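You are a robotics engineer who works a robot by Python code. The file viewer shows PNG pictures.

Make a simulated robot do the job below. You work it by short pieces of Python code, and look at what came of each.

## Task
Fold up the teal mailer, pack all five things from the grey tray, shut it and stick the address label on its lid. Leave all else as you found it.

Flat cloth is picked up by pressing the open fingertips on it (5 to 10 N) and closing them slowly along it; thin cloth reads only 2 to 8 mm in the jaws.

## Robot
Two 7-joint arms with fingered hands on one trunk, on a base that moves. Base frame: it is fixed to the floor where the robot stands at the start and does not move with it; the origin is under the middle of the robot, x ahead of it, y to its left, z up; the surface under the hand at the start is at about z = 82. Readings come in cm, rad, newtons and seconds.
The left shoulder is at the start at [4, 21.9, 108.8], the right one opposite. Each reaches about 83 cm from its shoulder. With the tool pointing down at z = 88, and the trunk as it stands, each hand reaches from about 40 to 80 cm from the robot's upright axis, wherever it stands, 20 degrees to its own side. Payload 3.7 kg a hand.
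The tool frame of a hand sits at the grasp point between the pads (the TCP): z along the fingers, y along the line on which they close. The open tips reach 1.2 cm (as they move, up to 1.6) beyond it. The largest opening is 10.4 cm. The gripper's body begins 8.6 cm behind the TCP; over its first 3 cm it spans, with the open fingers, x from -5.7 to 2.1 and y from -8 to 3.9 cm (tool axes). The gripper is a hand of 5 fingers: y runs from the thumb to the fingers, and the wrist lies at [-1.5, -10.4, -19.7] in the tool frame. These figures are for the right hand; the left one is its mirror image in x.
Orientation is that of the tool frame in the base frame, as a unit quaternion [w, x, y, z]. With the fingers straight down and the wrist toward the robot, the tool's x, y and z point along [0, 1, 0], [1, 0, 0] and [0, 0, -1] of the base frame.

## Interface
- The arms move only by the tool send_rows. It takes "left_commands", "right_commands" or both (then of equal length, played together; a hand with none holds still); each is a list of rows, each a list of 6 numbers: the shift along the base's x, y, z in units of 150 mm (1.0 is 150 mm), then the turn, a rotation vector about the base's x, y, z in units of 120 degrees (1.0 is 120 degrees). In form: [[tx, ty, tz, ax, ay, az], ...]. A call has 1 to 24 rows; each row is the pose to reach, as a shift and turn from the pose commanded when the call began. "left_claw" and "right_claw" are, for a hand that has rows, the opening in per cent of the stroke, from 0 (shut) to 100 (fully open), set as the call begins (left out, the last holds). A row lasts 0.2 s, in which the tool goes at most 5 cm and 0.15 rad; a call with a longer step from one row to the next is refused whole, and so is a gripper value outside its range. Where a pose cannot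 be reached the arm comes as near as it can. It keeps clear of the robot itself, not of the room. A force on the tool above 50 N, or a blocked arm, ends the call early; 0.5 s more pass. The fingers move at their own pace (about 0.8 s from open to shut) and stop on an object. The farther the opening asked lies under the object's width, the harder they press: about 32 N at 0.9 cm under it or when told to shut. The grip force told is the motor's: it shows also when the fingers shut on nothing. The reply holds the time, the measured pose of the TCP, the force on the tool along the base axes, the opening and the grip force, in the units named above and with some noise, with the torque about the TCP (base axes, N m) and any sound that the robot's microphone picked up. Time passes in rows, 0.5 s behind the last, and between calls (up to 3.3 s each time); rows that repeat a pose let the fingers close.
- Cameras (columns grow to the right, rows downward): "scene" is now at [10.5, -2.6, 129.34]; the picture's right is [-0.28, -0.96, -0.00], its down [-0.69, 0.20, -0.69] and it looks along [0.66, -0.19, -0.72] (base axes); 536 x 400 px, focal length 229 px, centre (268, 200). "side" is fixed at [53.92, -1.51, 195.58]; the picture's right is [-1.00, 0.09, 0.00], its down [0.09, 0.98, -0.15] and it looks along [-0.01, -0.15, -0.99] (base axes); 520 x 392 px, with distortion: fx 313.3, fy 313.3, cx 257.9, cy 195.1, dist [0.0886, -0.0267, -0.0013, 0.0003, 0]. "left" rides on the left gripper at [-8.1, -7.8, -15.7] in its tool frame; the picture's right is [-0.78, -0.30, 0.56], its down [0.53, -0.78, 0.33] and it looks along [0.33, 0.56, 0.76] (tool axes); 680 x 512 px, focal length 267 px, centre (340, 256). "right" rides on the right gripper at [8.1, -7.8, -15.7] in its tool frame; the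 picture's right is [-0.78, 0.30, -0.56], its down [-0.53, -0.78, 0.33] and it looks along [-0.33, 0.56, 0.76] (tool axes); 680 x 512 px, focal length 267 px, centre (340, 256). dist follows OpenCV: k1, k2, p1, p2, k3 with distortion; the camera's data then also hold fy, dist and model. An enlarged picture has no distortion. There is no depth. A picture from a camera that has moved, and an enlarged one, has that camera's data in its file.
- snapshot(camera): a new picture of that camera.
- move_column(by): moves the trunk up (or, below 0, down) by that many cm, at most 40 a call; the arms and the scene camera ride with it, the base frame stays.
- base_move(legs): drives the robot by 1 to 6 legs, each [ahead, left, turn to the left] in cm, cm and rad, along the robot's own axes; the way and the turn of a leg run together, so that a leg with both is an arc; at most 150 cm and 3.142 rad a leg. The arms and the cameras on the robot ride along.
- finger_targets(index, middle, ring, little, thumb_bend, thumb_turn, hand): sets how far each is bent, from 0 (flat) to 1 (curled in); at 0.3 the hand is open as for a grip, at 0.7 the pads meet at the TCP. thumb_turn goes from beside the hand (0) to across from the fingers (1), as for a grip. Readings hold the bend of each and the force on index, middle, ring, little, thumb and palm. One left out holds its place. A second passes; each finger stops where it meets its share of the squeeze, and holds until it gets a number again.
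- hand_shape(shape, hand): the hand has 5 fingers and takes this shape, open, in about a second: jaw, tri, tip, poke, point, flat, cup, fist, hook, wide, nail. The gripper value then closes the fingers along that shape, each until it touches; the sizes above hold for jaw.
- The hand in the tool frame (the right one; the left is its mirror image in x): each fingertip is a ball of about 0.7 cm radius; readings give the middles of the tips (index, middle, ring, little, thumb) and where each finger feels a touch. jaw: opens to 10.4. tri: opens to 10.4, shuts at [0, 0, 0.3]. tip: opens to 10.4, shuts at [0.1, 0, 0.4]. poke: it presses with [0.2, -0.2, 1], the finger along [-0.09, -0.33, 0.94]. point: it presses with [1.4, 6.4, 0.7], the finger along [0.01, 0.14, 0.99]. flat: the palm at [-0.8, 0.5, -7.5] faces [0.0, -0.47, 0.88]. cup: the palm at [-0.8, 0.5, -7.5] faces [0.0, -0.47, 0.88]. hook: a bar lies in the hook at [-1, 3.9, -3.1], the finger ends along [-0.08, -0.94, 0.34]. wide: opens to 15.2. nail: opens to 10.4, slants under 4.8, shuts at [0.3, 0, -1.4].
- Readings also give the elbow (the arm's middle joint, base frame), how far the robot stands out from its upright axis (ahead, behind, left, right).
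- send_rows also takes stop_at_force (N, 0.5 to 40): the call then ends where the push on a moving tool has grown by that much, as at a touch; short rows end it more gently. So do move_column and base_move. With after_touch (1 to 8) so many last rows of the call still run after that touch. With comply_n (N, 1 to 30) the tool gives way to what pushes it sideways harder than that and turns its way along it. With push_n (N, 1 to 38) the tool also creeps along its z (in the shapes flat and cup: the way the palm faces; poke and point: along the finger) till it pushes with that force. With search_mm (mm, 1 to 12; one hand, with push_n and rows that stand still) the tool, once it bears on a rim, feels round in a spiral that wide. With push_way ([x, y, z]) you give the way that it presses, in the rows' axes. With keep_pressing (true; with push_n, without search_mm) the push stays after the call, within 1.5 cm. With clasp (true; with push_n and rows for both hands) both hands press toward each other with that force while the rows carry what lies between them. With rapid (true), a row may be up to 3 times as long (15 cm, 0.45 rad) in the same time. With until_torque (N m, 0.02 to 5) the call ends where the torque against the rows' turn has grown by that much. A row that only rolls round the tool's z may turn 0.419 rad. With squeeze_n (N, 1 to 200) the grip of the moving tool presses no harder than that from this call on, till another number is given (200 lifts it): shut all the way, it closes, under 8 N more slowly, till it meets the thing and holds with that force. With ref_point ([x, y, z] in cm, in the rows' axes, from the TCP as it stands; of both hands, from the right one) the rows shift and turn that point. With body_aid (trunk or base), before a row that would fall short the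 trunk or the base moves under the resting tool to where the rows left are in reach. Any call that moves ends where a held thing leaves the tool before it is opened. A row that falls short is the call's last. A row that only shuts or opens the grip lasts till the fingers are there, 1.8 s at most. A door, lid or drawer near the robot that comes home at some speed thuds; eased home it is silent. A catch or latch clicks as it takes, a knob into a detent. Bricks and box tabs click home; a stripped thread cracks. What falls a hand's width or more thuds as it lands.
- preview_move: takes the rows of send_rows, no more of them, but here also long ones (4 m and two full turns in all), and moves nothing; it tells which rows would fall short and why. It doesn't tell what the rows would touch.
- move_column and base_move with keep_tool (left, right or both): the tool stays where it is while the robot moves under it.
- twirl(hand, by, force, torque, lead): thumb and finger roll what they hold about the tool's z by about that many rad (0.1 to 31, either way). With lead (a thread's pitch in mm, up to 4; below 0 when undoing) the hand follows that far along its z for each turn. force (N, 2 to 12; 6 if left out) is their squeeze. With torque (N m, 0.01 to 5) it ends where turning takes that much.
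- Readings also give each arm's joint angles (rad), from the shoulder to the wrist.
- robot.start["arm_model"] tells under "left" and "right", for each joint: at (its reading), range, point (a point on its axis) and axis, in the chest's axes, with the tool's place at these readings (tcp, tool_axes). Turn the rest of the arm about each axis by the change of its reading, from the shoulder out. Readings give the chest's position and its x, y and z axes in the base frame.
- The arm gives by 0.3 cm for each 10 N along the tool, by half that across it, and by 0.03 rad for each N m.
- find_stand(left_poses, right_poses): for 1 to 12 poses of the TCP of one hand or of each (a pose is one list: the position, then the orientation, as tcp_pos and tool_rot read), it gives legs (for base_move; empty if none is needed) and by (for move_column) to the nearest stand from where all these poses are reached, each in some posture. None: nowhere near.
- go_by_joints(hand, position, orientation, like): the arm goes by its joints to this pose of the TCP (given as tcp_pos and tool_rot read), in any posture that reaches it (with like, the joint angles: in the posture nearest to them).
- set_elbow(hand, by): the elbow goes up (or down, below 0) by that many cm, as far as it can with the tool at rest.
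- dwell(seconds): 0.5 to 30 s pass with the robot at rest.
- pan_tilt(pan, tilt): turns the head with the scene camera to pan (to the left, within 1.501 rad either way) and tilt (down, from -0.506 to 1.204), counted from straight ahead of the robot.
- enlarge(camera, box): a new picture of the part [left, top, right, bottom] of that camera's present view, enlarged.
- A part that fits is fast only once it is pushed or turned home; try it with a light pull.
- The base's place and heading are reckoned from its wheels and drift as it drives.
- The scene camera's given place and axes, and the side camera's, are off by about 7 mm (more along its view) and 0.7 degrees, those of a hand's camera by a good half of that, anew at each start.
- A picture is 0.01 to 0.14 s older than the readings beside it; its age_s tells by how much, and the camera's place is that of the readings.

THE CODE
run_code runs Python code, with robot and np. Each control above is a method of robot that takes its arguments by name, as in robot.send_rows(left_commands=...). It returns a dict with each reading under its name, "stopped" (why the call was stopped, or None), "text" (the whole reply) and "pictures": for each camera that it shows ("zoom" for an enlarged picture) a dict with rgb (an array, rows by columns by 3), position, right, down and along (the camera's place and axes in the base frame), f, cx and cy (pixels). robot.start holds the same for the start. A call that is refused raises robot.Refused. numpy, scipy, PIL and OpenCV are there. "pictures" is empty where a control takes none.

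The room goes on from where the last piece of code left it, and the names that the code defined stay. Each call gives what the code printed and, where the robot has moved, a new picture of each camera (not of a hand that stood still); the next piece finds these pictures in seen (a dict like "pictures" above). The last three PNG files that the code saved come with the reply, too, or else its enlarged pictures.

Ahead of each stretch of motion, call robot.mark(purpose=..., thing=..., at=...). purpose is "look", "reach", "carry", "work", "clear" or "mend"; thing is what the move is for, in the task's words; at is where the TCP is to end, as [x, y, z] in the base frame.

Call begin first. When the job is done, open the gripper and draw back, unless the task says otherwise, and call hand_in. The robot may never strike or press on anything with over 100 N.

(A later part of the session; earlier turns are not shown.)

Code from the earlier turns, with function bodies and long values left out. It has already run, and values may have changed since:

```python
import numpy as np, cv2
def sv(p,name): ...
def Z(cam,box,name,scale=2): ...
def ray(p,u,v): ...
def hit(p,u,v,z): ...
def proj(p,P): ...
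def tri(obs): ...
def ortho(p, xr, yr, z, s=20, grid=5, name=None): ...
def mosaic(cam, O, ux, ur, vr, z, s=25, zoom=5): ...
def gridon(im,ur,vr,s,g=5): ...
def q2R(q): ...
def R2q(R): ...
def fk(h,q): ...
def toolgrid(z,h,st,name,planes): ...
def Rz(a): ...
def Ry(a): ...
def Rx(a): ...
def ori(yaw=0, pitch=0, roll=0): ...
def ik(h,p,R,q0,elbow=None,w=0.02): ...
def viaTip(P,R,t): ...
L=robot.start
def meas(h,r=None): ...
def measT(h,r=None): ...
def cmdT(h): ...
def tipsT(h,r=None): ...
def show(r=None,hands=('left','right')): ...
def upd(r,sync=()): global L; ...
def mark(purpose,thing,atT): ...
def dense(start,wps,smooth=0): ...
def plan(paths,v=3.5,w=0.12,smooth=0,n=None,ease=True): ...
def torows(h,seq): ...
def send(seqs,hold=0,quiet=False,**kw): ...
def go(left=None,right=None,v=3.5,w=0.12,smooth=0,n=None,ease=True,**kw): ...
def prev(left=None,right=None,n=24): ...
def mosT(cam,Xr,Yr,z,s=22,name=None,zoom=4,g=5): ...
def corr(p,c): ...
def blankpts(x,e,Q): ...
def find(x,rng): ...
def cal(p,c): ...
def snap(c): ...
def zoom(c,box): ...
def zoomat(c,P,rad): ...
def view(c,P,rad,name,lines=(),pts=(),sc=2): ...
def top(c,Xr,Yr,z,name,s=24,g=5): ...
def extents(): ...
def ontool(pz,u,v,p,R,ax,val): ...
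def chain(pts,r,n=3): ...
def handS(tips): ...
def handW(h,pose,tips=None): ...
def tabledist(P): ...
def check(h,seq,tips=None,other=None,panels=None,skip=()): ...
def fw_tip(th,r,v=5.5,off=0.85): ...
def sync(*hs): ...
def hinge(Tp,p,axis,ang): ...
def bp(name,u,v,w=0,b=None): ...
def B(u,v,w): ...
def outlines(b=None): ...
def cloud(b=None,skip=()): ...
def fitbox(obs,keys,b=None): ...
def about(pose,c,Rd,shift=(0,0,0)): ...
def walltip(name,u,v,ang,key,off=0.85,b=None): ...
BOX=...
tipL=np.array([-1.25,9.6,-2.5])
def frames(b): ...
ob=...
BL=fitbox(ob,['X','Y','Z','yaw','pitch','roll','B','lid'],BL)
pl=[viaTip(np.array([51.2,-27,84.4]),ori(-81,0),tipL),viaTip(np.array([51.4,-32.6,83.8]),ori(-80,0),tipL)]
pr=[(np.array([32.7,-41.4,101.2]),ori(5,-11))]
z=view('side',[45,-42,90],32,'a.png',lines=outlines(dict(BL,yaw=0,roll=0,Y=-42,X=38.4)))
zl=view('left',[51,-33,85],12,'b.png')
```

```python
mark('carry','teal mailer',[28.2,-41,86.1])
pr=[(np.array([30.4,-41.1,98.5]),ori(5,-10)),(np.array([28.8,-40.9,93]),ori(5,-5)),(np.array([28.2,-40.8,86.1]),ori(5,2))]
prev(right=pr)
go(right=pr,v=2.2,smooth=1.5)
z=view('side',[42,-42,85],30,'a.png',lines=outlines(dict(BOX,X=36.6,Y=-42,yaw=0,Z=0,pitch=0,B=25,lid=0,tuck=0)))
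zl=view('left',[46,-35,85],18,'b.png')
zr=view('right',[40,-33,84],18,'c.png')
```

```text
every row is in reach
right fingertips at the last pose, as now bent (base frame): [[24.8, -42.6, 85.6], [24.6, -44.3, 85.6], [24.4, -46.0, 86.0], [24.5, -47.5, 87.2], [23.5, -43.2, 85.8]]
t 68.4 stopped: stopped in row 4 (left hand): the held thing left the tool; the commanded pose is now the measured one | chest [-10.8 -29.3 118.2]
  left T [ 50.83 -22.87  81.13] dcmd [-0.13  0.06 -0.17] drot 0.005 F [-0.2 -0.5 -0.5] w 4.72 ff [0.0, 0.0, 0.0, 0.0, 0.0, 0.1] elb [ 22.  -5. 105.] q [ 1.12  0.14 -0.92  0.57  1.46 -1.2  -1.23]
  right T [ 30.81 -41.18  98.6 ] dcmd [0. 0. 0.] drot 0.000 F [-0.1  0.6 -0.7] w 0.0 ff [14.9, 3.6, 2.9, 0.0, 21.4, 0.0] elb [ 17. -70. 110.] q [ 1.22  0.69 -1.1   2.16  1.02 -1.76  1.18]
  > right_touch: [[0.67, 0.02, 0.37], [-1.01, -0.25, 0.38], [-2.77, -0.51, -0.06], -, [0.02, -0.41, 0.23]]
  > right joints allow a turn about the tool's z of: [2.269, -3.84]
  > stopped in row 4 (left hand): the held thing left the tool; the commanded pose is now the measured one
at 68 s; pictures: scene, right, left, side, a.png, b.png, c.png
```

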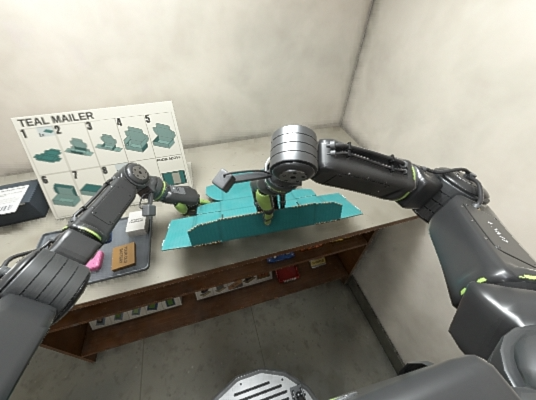

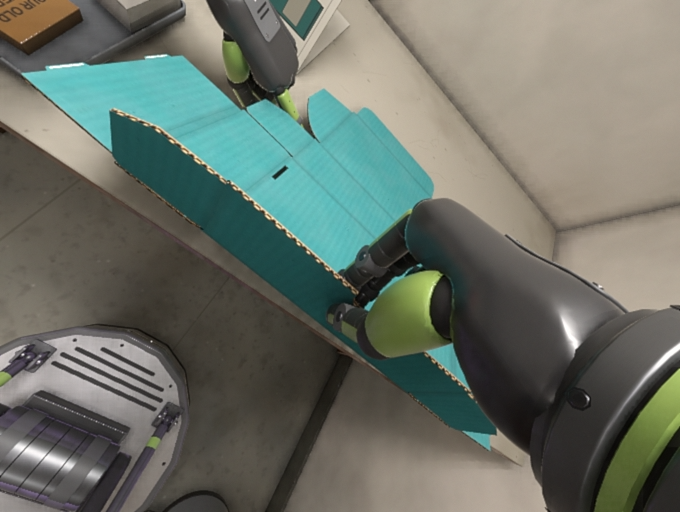

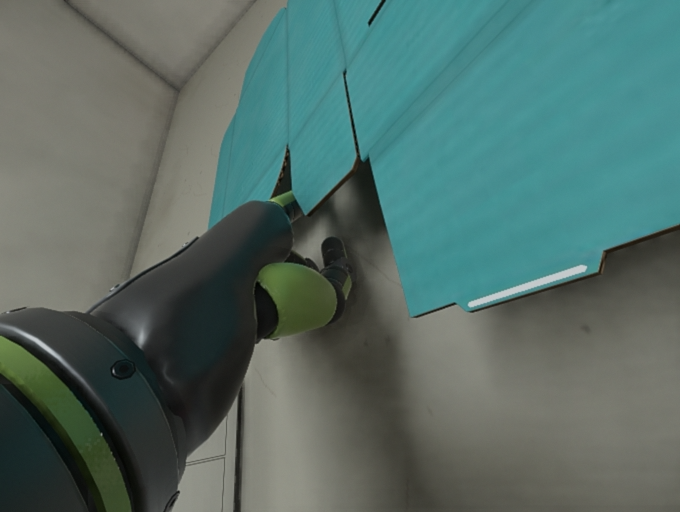

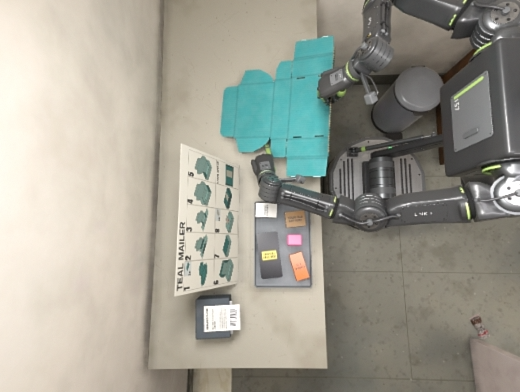

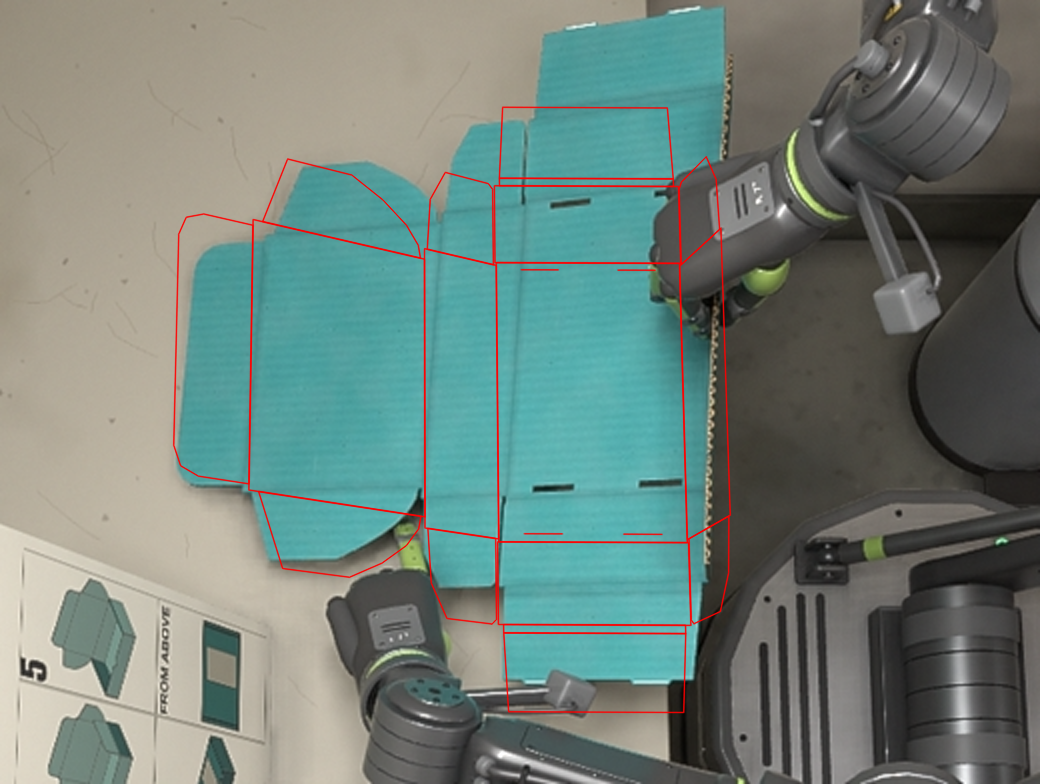

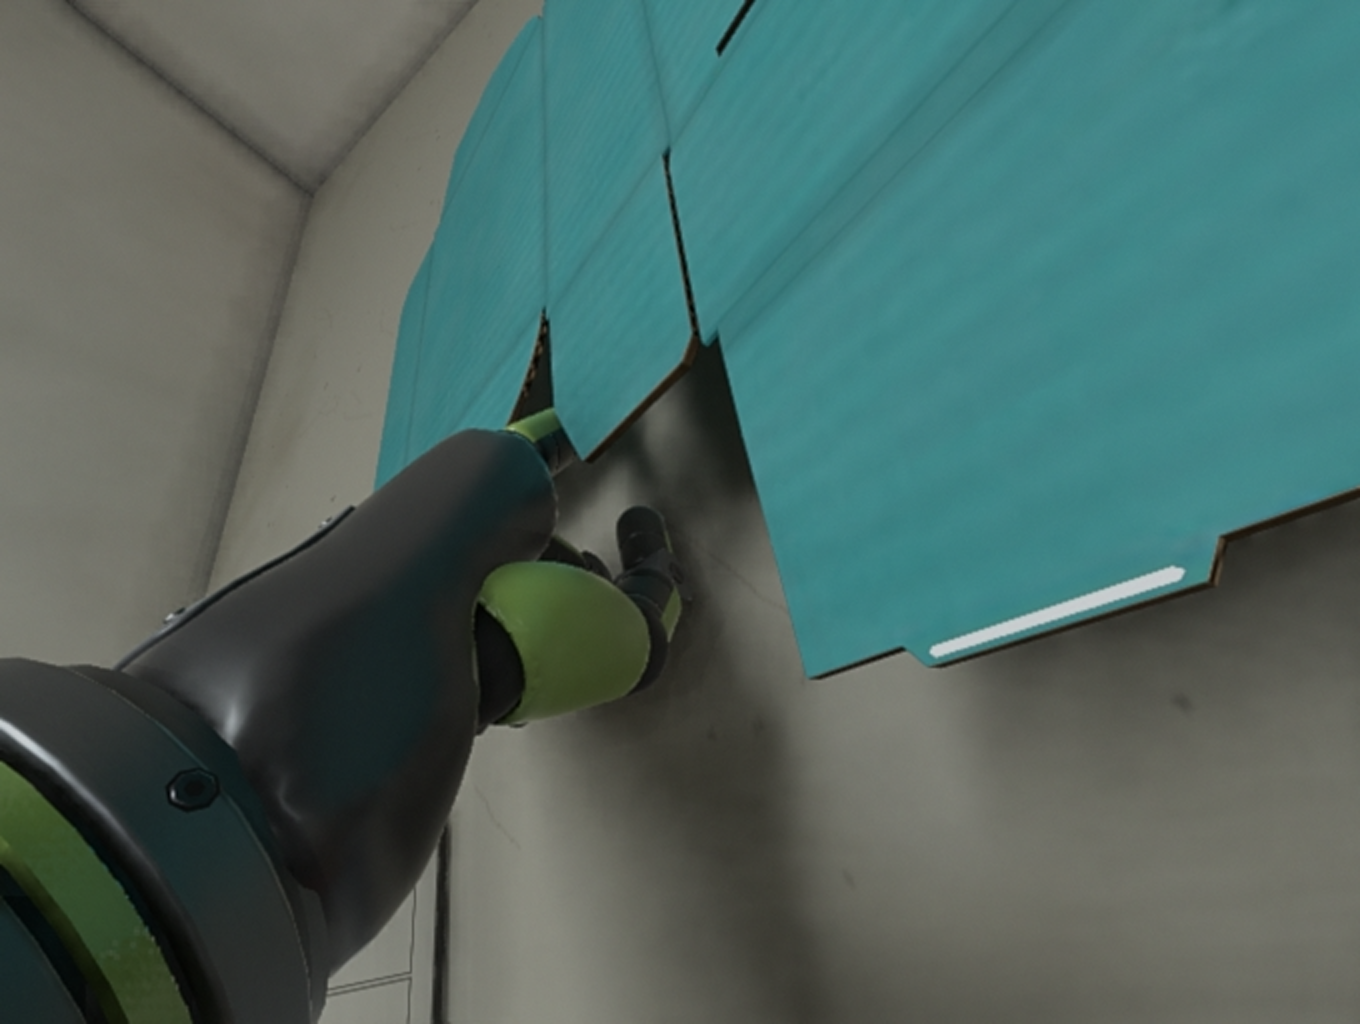

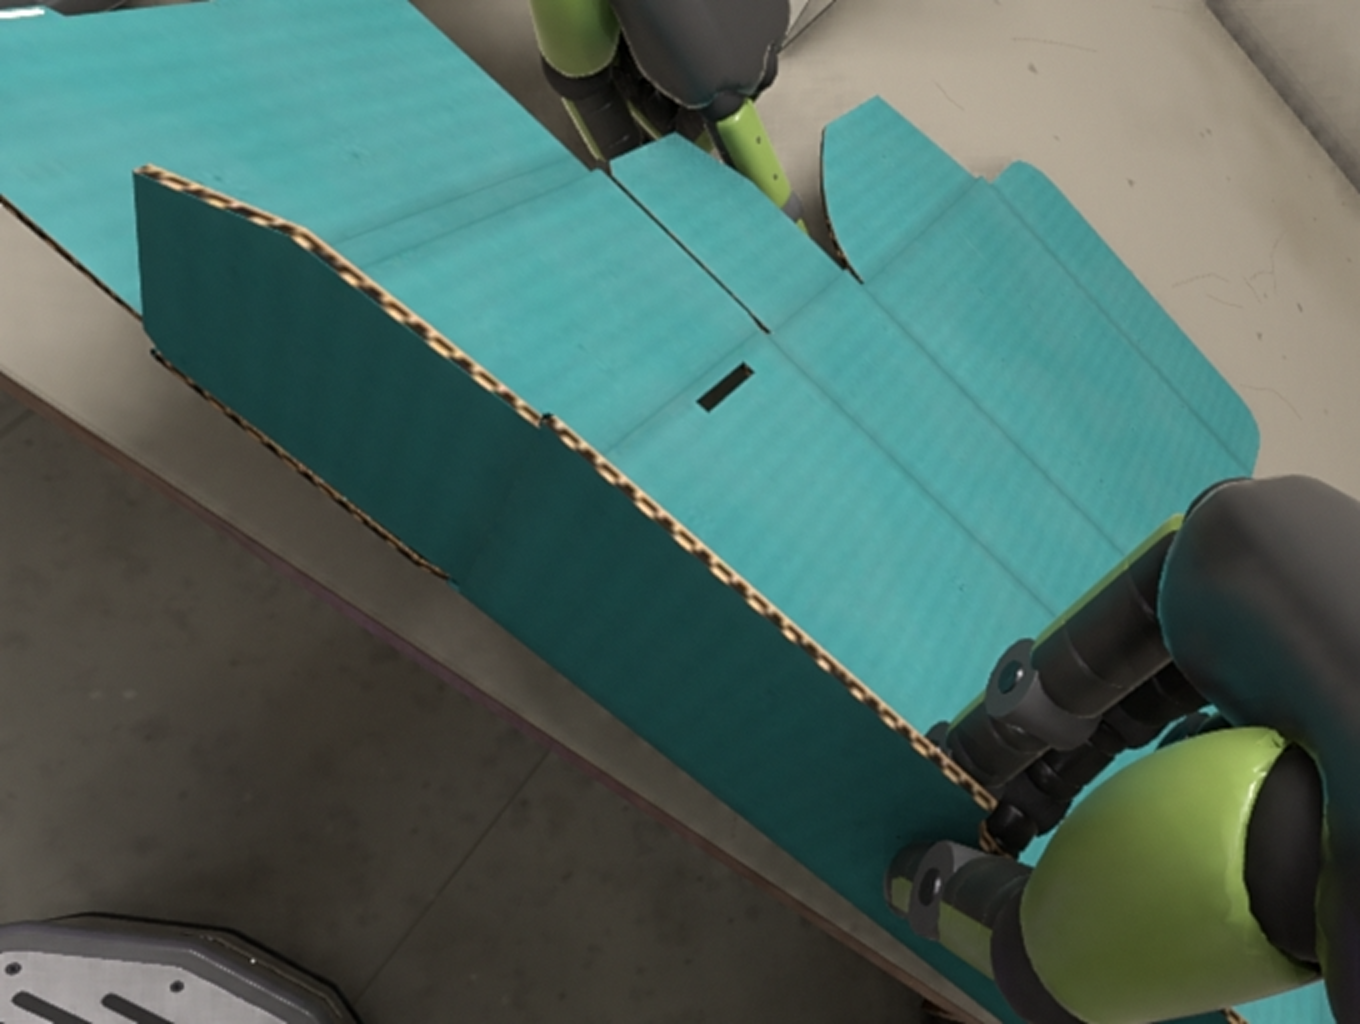

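```python
ob=[(z,553,488,'base',3.78,10.66),(z,660,483,'base',-3.78,10.66),(z,571,204,'base',3.78,-10.66),(z,503,680,'iL',6.54,24.4),(z,542,35,'iR',6.54,-24.4),(z,269,560,'dL',24.8,15.58),(z,303,166,'dR',24.8,-15.58),(z,420,489,'B',13.46,10.3),
    (zl,808,677,'iL',6.54,24.4),(zl,588,461,'eBL',11.64,17.75),(zl,546,310,'B',13.46,10.3),(zr,725,388,'base',3.78,10.66),(zr,878,97,'dL',24.8,15.58),(zr,675,133,'eBL',11.64,17.75),(zr,862,283,'B',13.6,10.2)]
BL=fitbox(ob,['X','Y','Z','yaw','pitch','roll','B','lid'],BL)
for n,u,v in (('B',13.46,10.2),('eBL',12.95,15.2),('tuck',33,0),('F',-7.16,0),('dL',15,12.6)): print(n,u,v,bp(n,u,v,0,BL).round(1))
print(tipsT('left')[0])
```

```text
{'X': 36.46, 'Y': -42.26, 'Z': 10.24, 'yaw': -4.41, 'pitch': 21.43, 'roll': -0.83, 'B': 3.37, 'lid': 1.86} res [0.09 0.06 0.12 0.04 0.11 0.04 0.12 0.1  0.05 0.07 0.21 0.04 0.03 0.07
 0.14]
B 13.46 10.2 [ 49.8 -33.1  87.8]
eBL 12.95 15.2 [ 49.7 -28.   87.8]
tuck 33 0 [ 67.9 -44.6  82.7]
F -7.16 0 [ 29.8 -41.7  95.1]
dL 15 12.6 [ 51.5 -30.8  87.3]
[ 51.27659925 -32.24215203  83.1258528 ]
at 68 s; pictures: none, as the robot has not moved
```

```python
print(L['left_bend'],L['left_fingertips'][0])
sync('left')
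pr=[(np.array([29.0,-41.5,94]),ori(8,-5)),(np.array([28.2,-41.6,86.1]),ori(7,2))]
pl=[viaTip(np.array([51.4,-34.6,84.0]),ori(-81,0),tipL)]
s=plan({'right':pr},v=2.0,smooth=1.5); n=len(s['right']); sl=plan({'left':pl},n=3,ease=False)['left']
s['left']=sl+[sl[-1]]*(n-3)
send(s)
z=view('side',[42,-42,85],30,'a.png',lines=outlines(dict(BOX,X=36.6,Y=-42.2,yaw=0,Z=1,pitch=-10,B=0,lid=0,tuck=0)))
zl=view('left',[46,-35,85],18,'b.png')
zr=view('right',[40,-33,84],18,'c.png')
```

```text
[0.03, 1.0, 1.0, 1.0, 0.99, 0.91] [-1.17, 9.32, -1.96]
t 71.3 stopped: None | chest [-10.8 -29.4 118.3]
  left T [ 51.13 -25.07  81.67] dcmd [-0.   -0.15  0.17] drot 0.003 F [-0.9  0.2 -0.8] w 5.44 ff [0.9, 0.0, 0.0, 0.0, 0.1, 0.0] elb [ 23.  -7. 107.] q [ 1.16  0.07 -0.91  0.45  1.46 -1.19 -1.27]
  right T [ 28.22 -41.5   86.29] dcmd [0.02 0.1  0.19] drot 0.007 F [ 0.1 -0.5  0.9] w 0.0 ff [17.6, 2.0, 0.6, 0.1, 19.8, 0.0] elb [ 11. -73. 104.] q [ 0.88  0.8  -1.34  2.31  0.38 -1.48  1.29]
  > left_touch: [[-0.98, 8.64, -4.83], -, -, -, -]
  > right_touch: [[0.72, 0.09, 0.41], [-1.02, -0.41, 0.36], [-2.5, -0.91, 0.08], -, [-0.09, -0.46, 0.2]]
  > left joints allow a turn about the tool's z of: [0.0, -2.443]
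  > right joints allow a turn about the tool's z of: [1.571, -4.363]
at 72 s; pictures: scene, right, left, side, a.png, b.png, c.png
```

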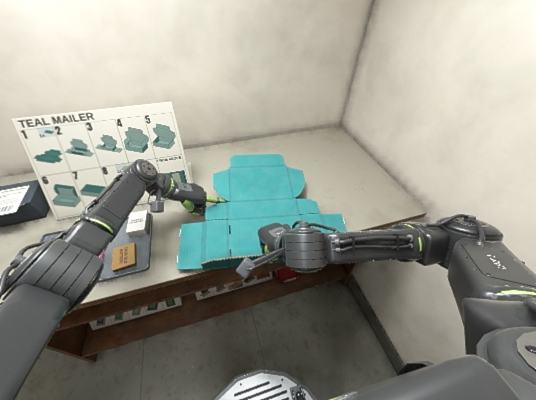

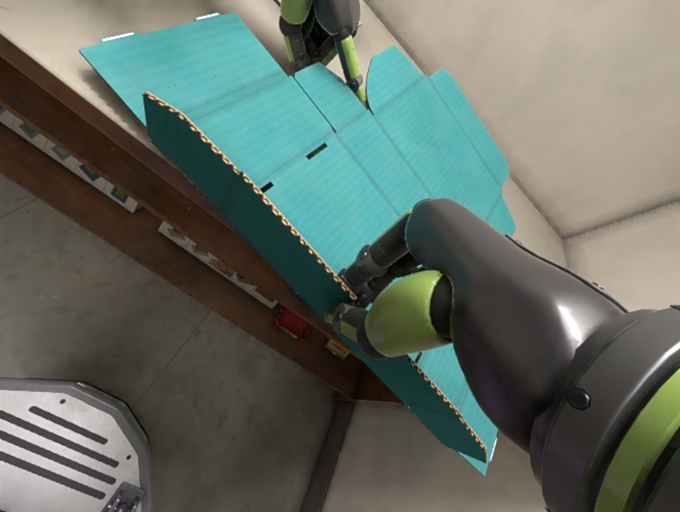

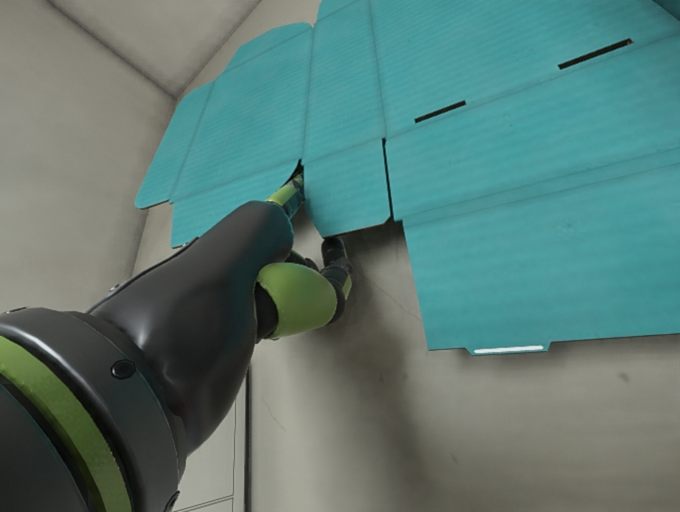

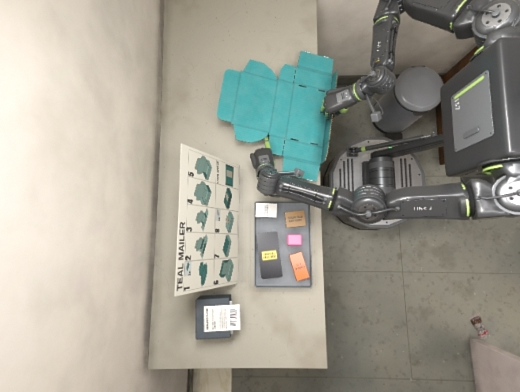

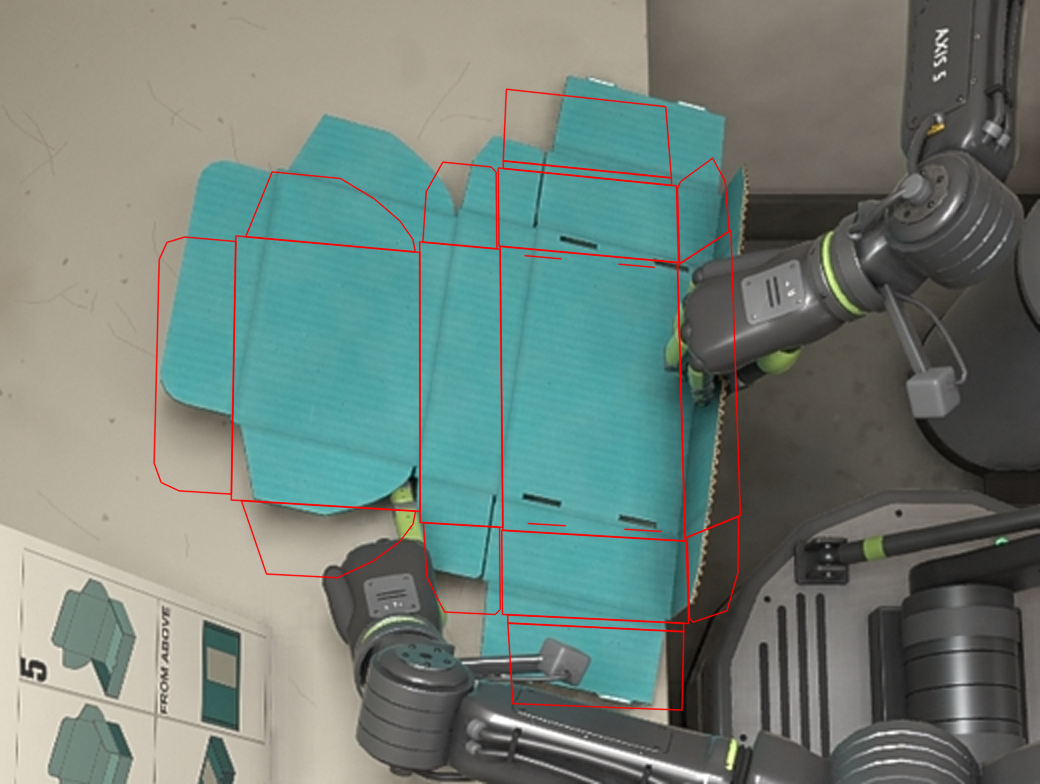

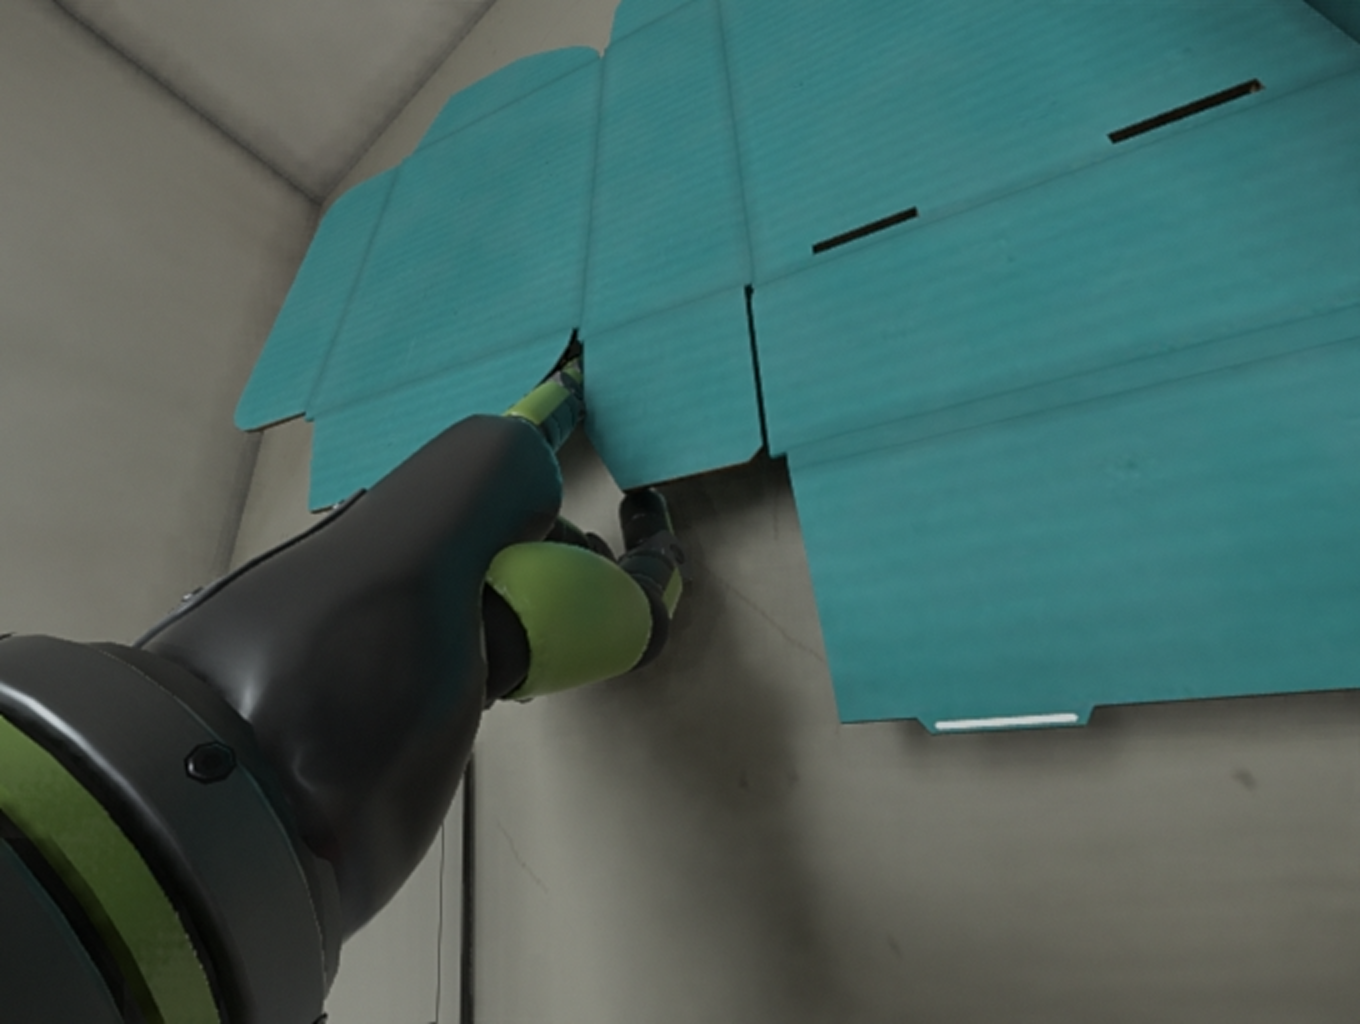

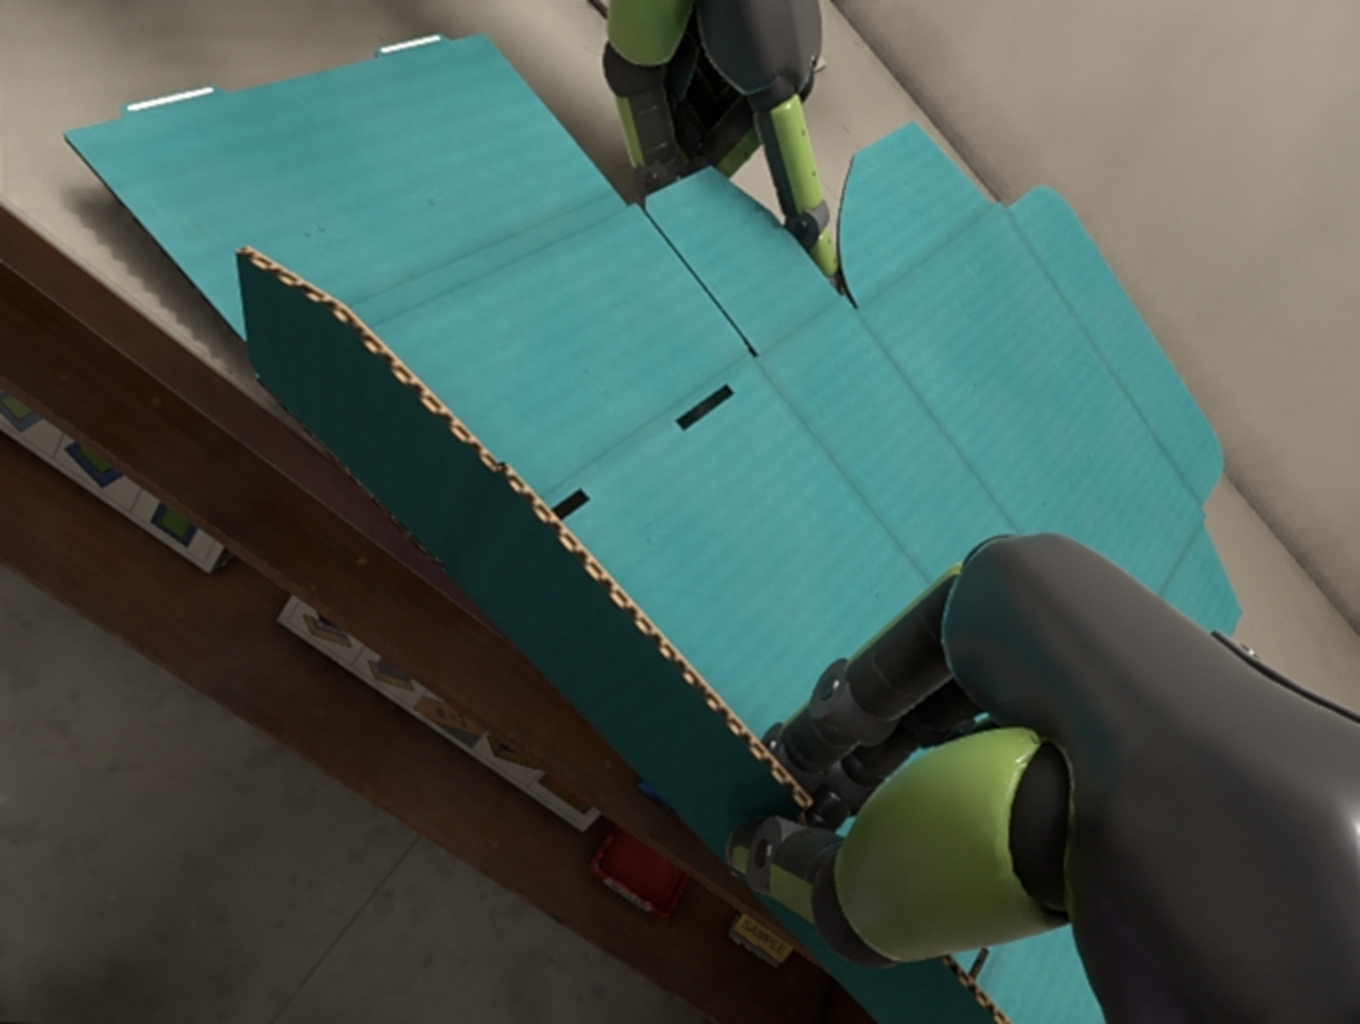

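```python
ob=[(z,541,499,'base',3.78,10.66),(z,637,521,'base',-3.78,10.66),(z,579,242,'base',3.78,-10.66),(z,568,76,'iR',6.54,-24.4),(z,725,117,'iR',-6.54,-24.4),(z,255,499,'dL',24.8,15.58),(z,325,115,'dR',24.8,-15.58),(z,415,467,'B',13.6,10.2),
    (zl,841,723,'iL',6.54,24.4),(zl,623,490,'eBL',11.64,17.75),(zl,577,328,'B',13.6,10.2),(zl,864,230,'base',3.78,10.66),(zl,1186,112,'base',-3.78,10.66),(zr,705,407,'base',3.78,10.66),(zr,914,123,'dL',24.8,15.58),(zr,710,167,'eBL',11.64,17.75),(zr,856,307,'B',13.6,10.2),(zr,65,134,'iL',-6.54,24.4),(zr,242,249,'eFL',-11.64,17.75)]
BL=fitbox(ob,['X','Y','Z','yaw','pitch','roll','B','lid','F'],dict(BL,pitch=-10,Z=1))
for n,u,v in (('B',13.46,10.2),('eBL',12.95,15.2),('tuck',33,0),('F',-7.16,0),('F',-7.16,11),('F',-7.16,-11),('dL',15,12.6)): print(n,u,v,bp(n,u,v,0,BL).round(1))
print(tipsT('left')[0],L['left_bend'])
```

```text
{'X': 35.38, 'Y': -43.15, 'Z': 1.27, 'yaw': -9.26, 'pitch': -9.99, 'roll': 3.17, 'B': 0.32, 'lid': 2.01, 'F': 91.78} res [0.11 0.1  0.02 0.04 0.08 0.06 0.04 0.19 0.1  0.17 0.02 0.15 0.19 0.04
 0.14 0.09 0.17 0.18 0.15]
B 13.46 10.2 [ 50.  -35.2  86.4]
eBL 12.95 15.2 [ 50.3 -30.2  86.6]
tuck 33 0 [ 67.2 -48.4  90.3]
F -7.16 0 [ 28.4 -42.   82.3]
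F -7.16 11 [ 30.1 -31.2  82.9]
F -7.16 -11 [ 26.8 -52.9  81.7]
dL 15 12.6 [ 51.8 -33.1  86.9]
[ 51.48038831 -35.14468594  84.67009594] [0.0, 1.0, 1.0, 1.0, 0.99, 0.91]
at 72 s; pictures: none, as the robot has not moved
```

```python
mark('work','back wall of the teal mailer',[32.9,-41,83.3])
go(right=[(np.array([29.3,-45.2,86.3]),ori(4,2))],v=1.3,quiet=True)
sync('left')
pr=[(np.array([32.0,-43.0,85.6]),ori(2,3)),(np.array([32.9,-41.2,84.2]),ori(0,3)),(np.array([32.9,-41.0,83.1]),ori(0,3))]
pl=[viaTip(np.array([51.3,-35.0,84.2]),ori(-81,0),tipL),viaTip(np.array([50.3,-35.6,84.4]),ori(-84,0),tipL)]
go(left=pl,right=pr,v=1.0,smooth=0.6,right_claw=55)
print(tipsT('right').round(1),tipsT('left')[0].round(1))
z=view('side',[42,-44,85],30,'a.png',lines=outlines(dict(BOX,X=36.9,Y=-45.4,yaw=0,Z=0,pitch=0,B=43,lid=0,tuck=0,F=88)))
zl=view('left',[44,-38,86],18,'b.png')
zr=view('right',[42,-35,85],18,'c.png')
```

```text
t 75.0 stopped: None | chest [-10.8 -29.5 118.3]
  left T [ 50.55 -26.01  81.79] dcmd [ 0.02 -0.08 -0.11] drot 0.005 F [-0.4 -0.7  0.1] w 5.01 ff [0.0, 0.1, 0.1, 0.1, 0.1, 0.0] elb [ 23.  -8. 107.] q [ 1.17  0.04 -0.91  0.42  1.46 -1.22 -1.31]
  right T [ 33.02 -40.85  83.27] dcmd [0.12 0.15 0.17] drot 0.009 F [-0.8 -0.1  1.5] w 8.19 ff [0.0, 0.8, 0.1, 0.0, 0.9, 0.0] elb [ 12. -70. 102.] q [ 0.87  0.7  -1.35  2.1   0.31 -1.45  1.34]
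  > right_touch: [-, [-0.69, 5.06, 1.22], -, -, [0.09, -3.4, -5.12]]
  > left joints allow a turn about the tool's z of: [0.0, -2.618]
  > right joints allow a turn about the tool's z of: [0.698, -4.189]
[[ 38.  -40.3  83.1]
 [ 38.  -41.9  83.1]
 [ 37.9 -43.6  83.6]
 [ 37.9 -45.1  85.1]
 [ 28.  -40.9  82.7]] [ 50.4 -35.7  84.2]
at 75 s; pictures: scene, right, left, side, a.png, b.png, c.png
```

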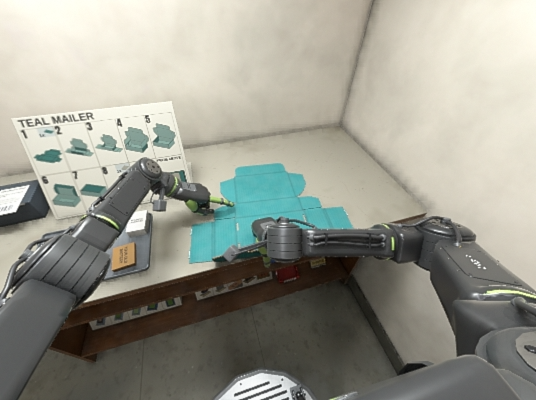

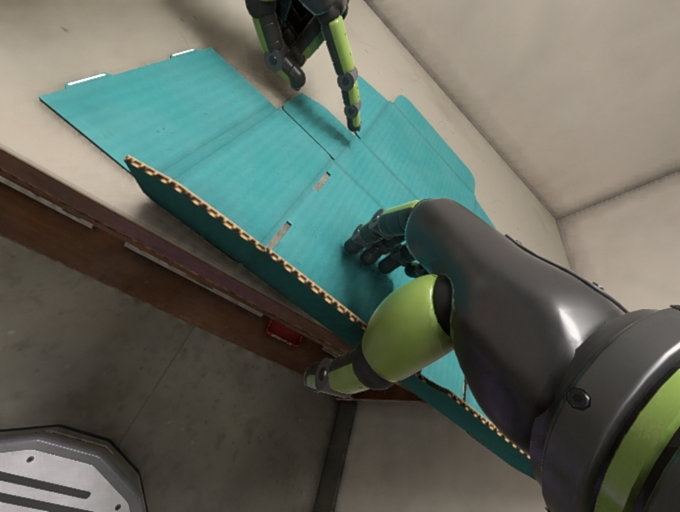

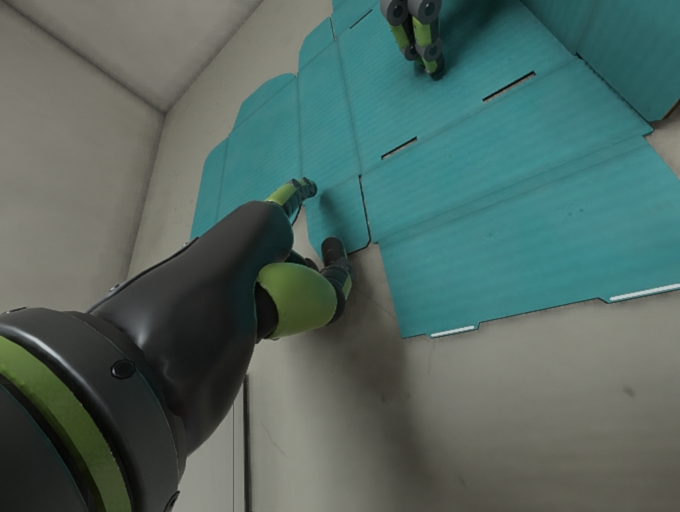

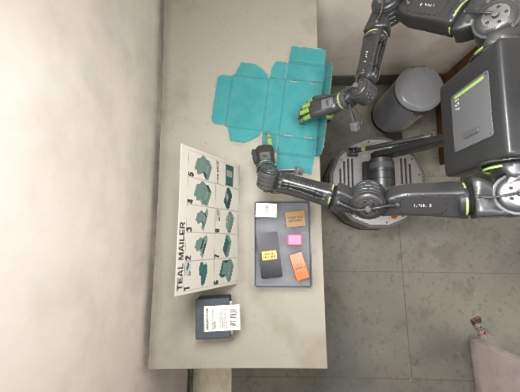

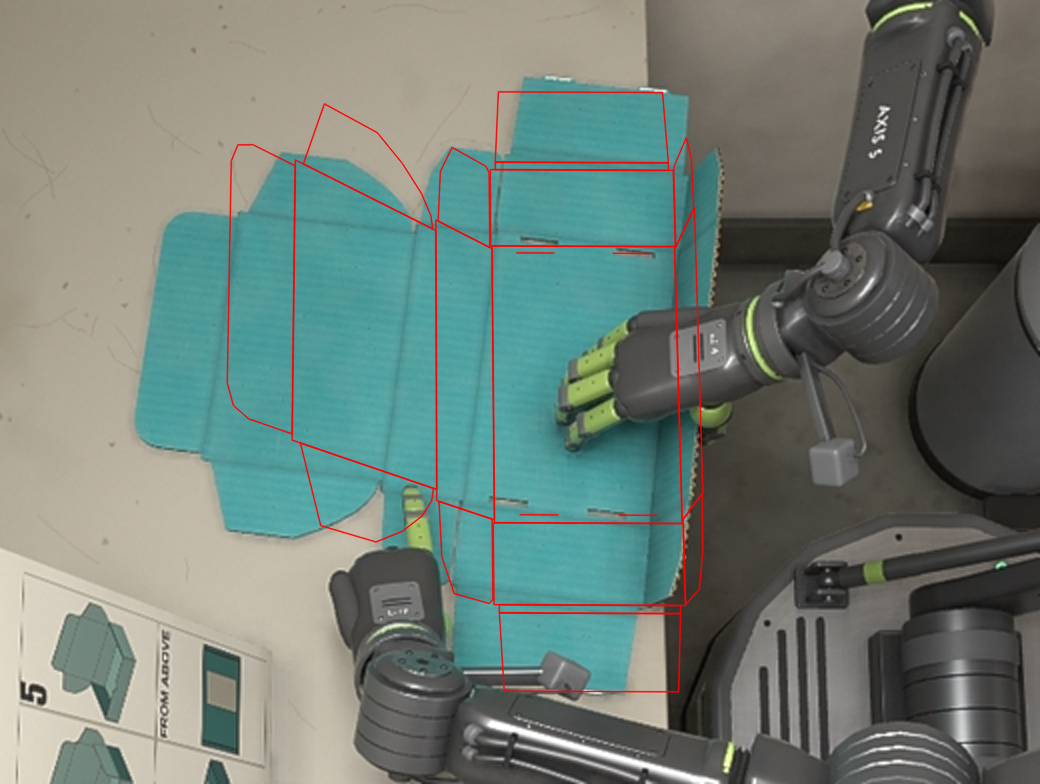

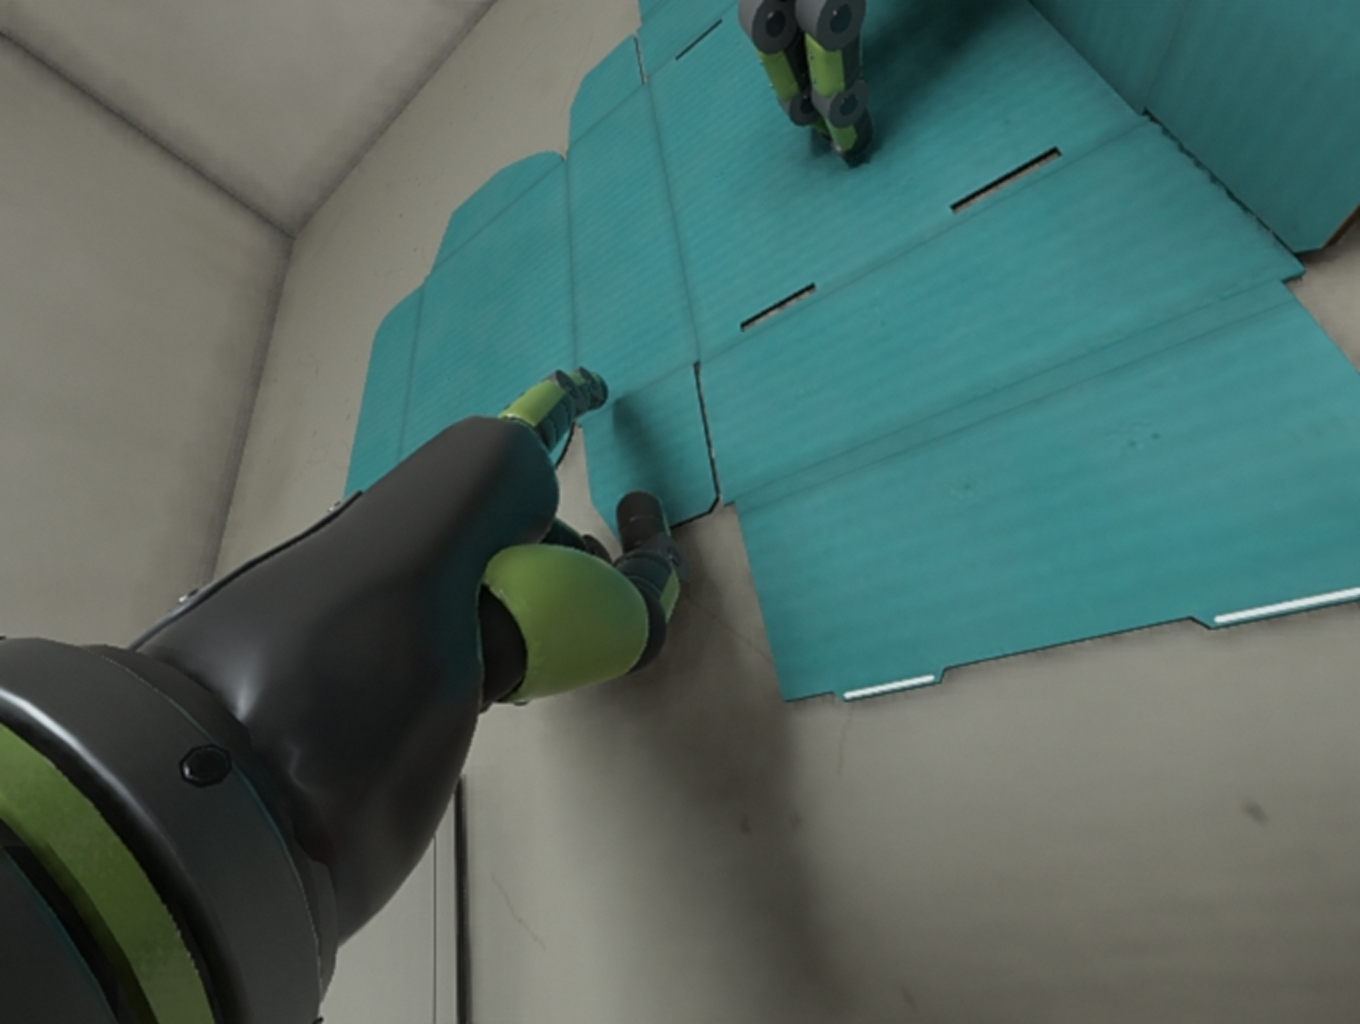

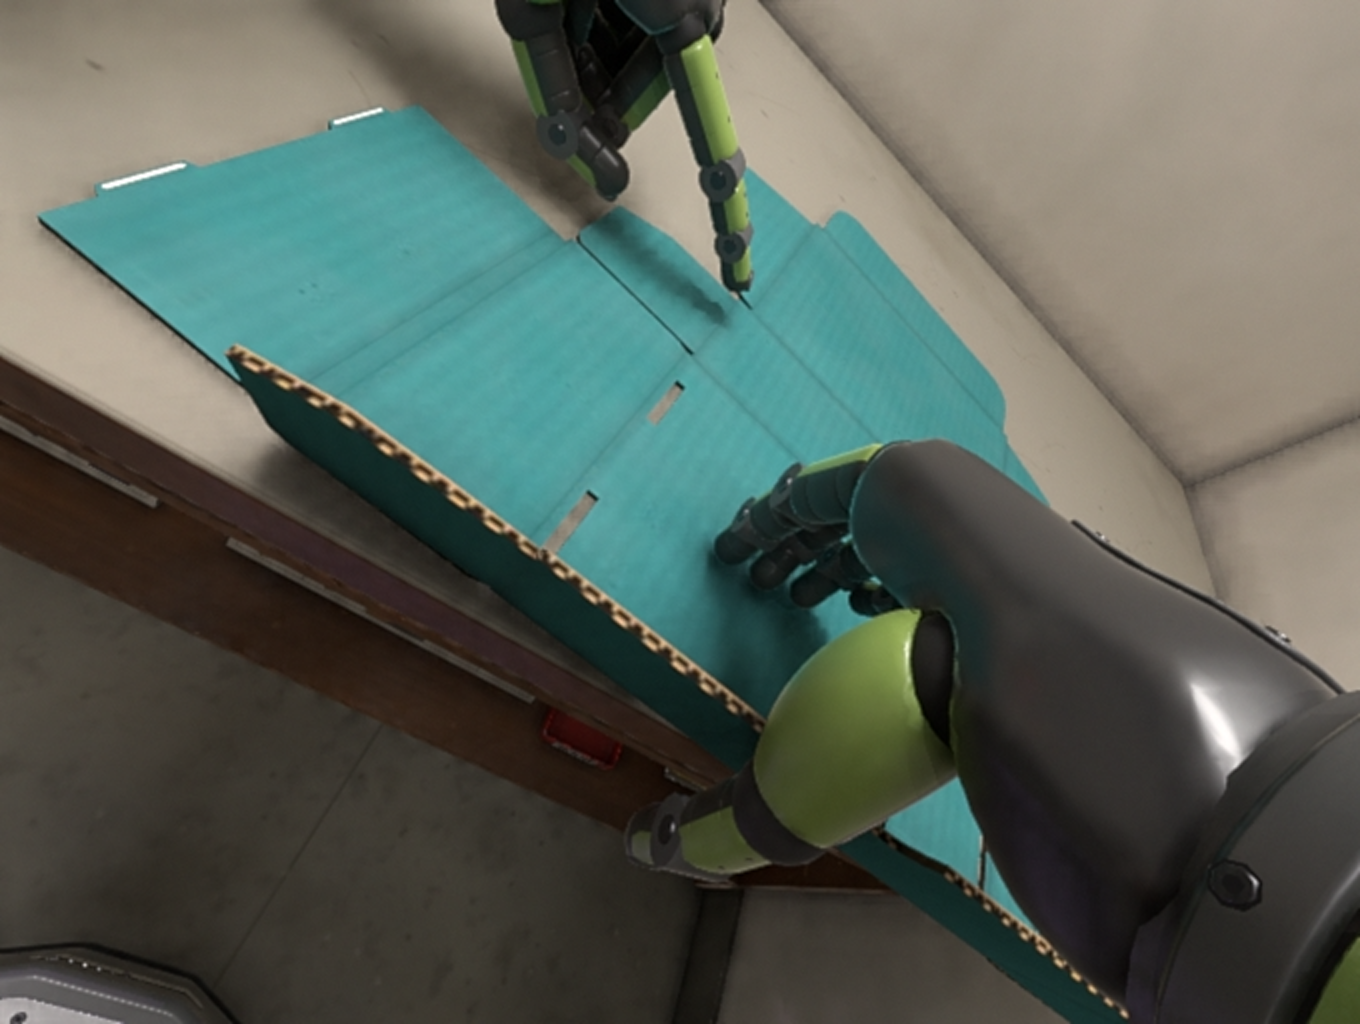

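```python
BOX.update(Z=0.,pitch=0.,roll=0.,B=0.,lid=0.,tuck=0.,X=38,Y=-46.5,yaw=-7)
BOX=fitbox([(z,508,501,'base',3.78,10.66),(z,606,512,'base',-3.78,10.66),(z,539,241,'base',3.78,-10.66),(z,635,252,'base',-3.78,-10.66),(zr,666,402,'base',3.78,10.66),(zl,778,307,'base',3.78,10.66),(zl,1005,181,'base',-3.78,10.66),(zr,229,352,'eFL',-11.64,17.75)],['X','Y','yaw','F'])
G=bp('F',-10.9,4.6); print(G)
mark('mend','teal mailer',G+[-3.6,1.5,0])
sync('left','right')
go(left=[viaTip(np.array([50,-31,86.5]),ori(-86,0),tipL),viaTip(np.array([46.5,-21,87.]),ori(-92,0),tipL)],right=[(cmdT('right')[0]+[-0.3,0,1.3],ori(-2,3)),(G+[0.3,0,0],ori(-6,2))],v=2.6,smooth=1,right_claw=22,quiet=True)
send({'right':[cmdT('right')]*3},right_claw=0,squeeze_n=22,quiet=True)
go(right=[(G+[-3.4,1.2,0.3],ori(7,0))],v=1.0,w=0.06)
z=view('side',[42,-44,85],30,'a.png',lines=outlines(dict(BOX,X=34.4,Y=-45,yaw=0)))
```

```text
{'X': 37.89, 'Y': -45.97, 'yaw': -6.98, 'F': 72.14} res [0.05 0.07 0.05 0.07 0.21 0.11 0.14 0.04]
[ 30.20402932 -40.3977059   85.77977472]
t 81.3 stopped: None | chest [-10.8 -29.3 118.2]
  left T [ 48.17 -11.64  84.43] dcmd [ 0.09 -0.19 -0.07] drot 0.008 F [-0.4 -0.5 -0.7] w 5.01 ff [0.0, 0.0, 0.0, 0.1, 0.0, 0.1] elb [ 21.   3. 106.] q [ 1.11  0.38 -0.87  0.69  1.56 -1.46 -1.48]
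  right T [ 26.59 -39.34  85.88] dcmd [-0.22 -0.14 -0.2 ] drot 0.004 F [-0.3 -0.1 -0.3] w 0.13 ff [11.8, 6.0, 0.0, 0.1, 16.9, 0.0] elb [ 12. -71. 103.] q [ 0.88  0.72 -1.35  2.32  0.38 -1.56  1.32]
  > right_touch: [[0.24, 0.17, 0.4], [-0.76, -0.03, 0.44], -, -, [0.01, -0.21, 0.16]]
  > right joints allow a turn about the tool's z of: [0.524, -4.363]
at 81 s; pictures: scene, right, left, side, a.png
```

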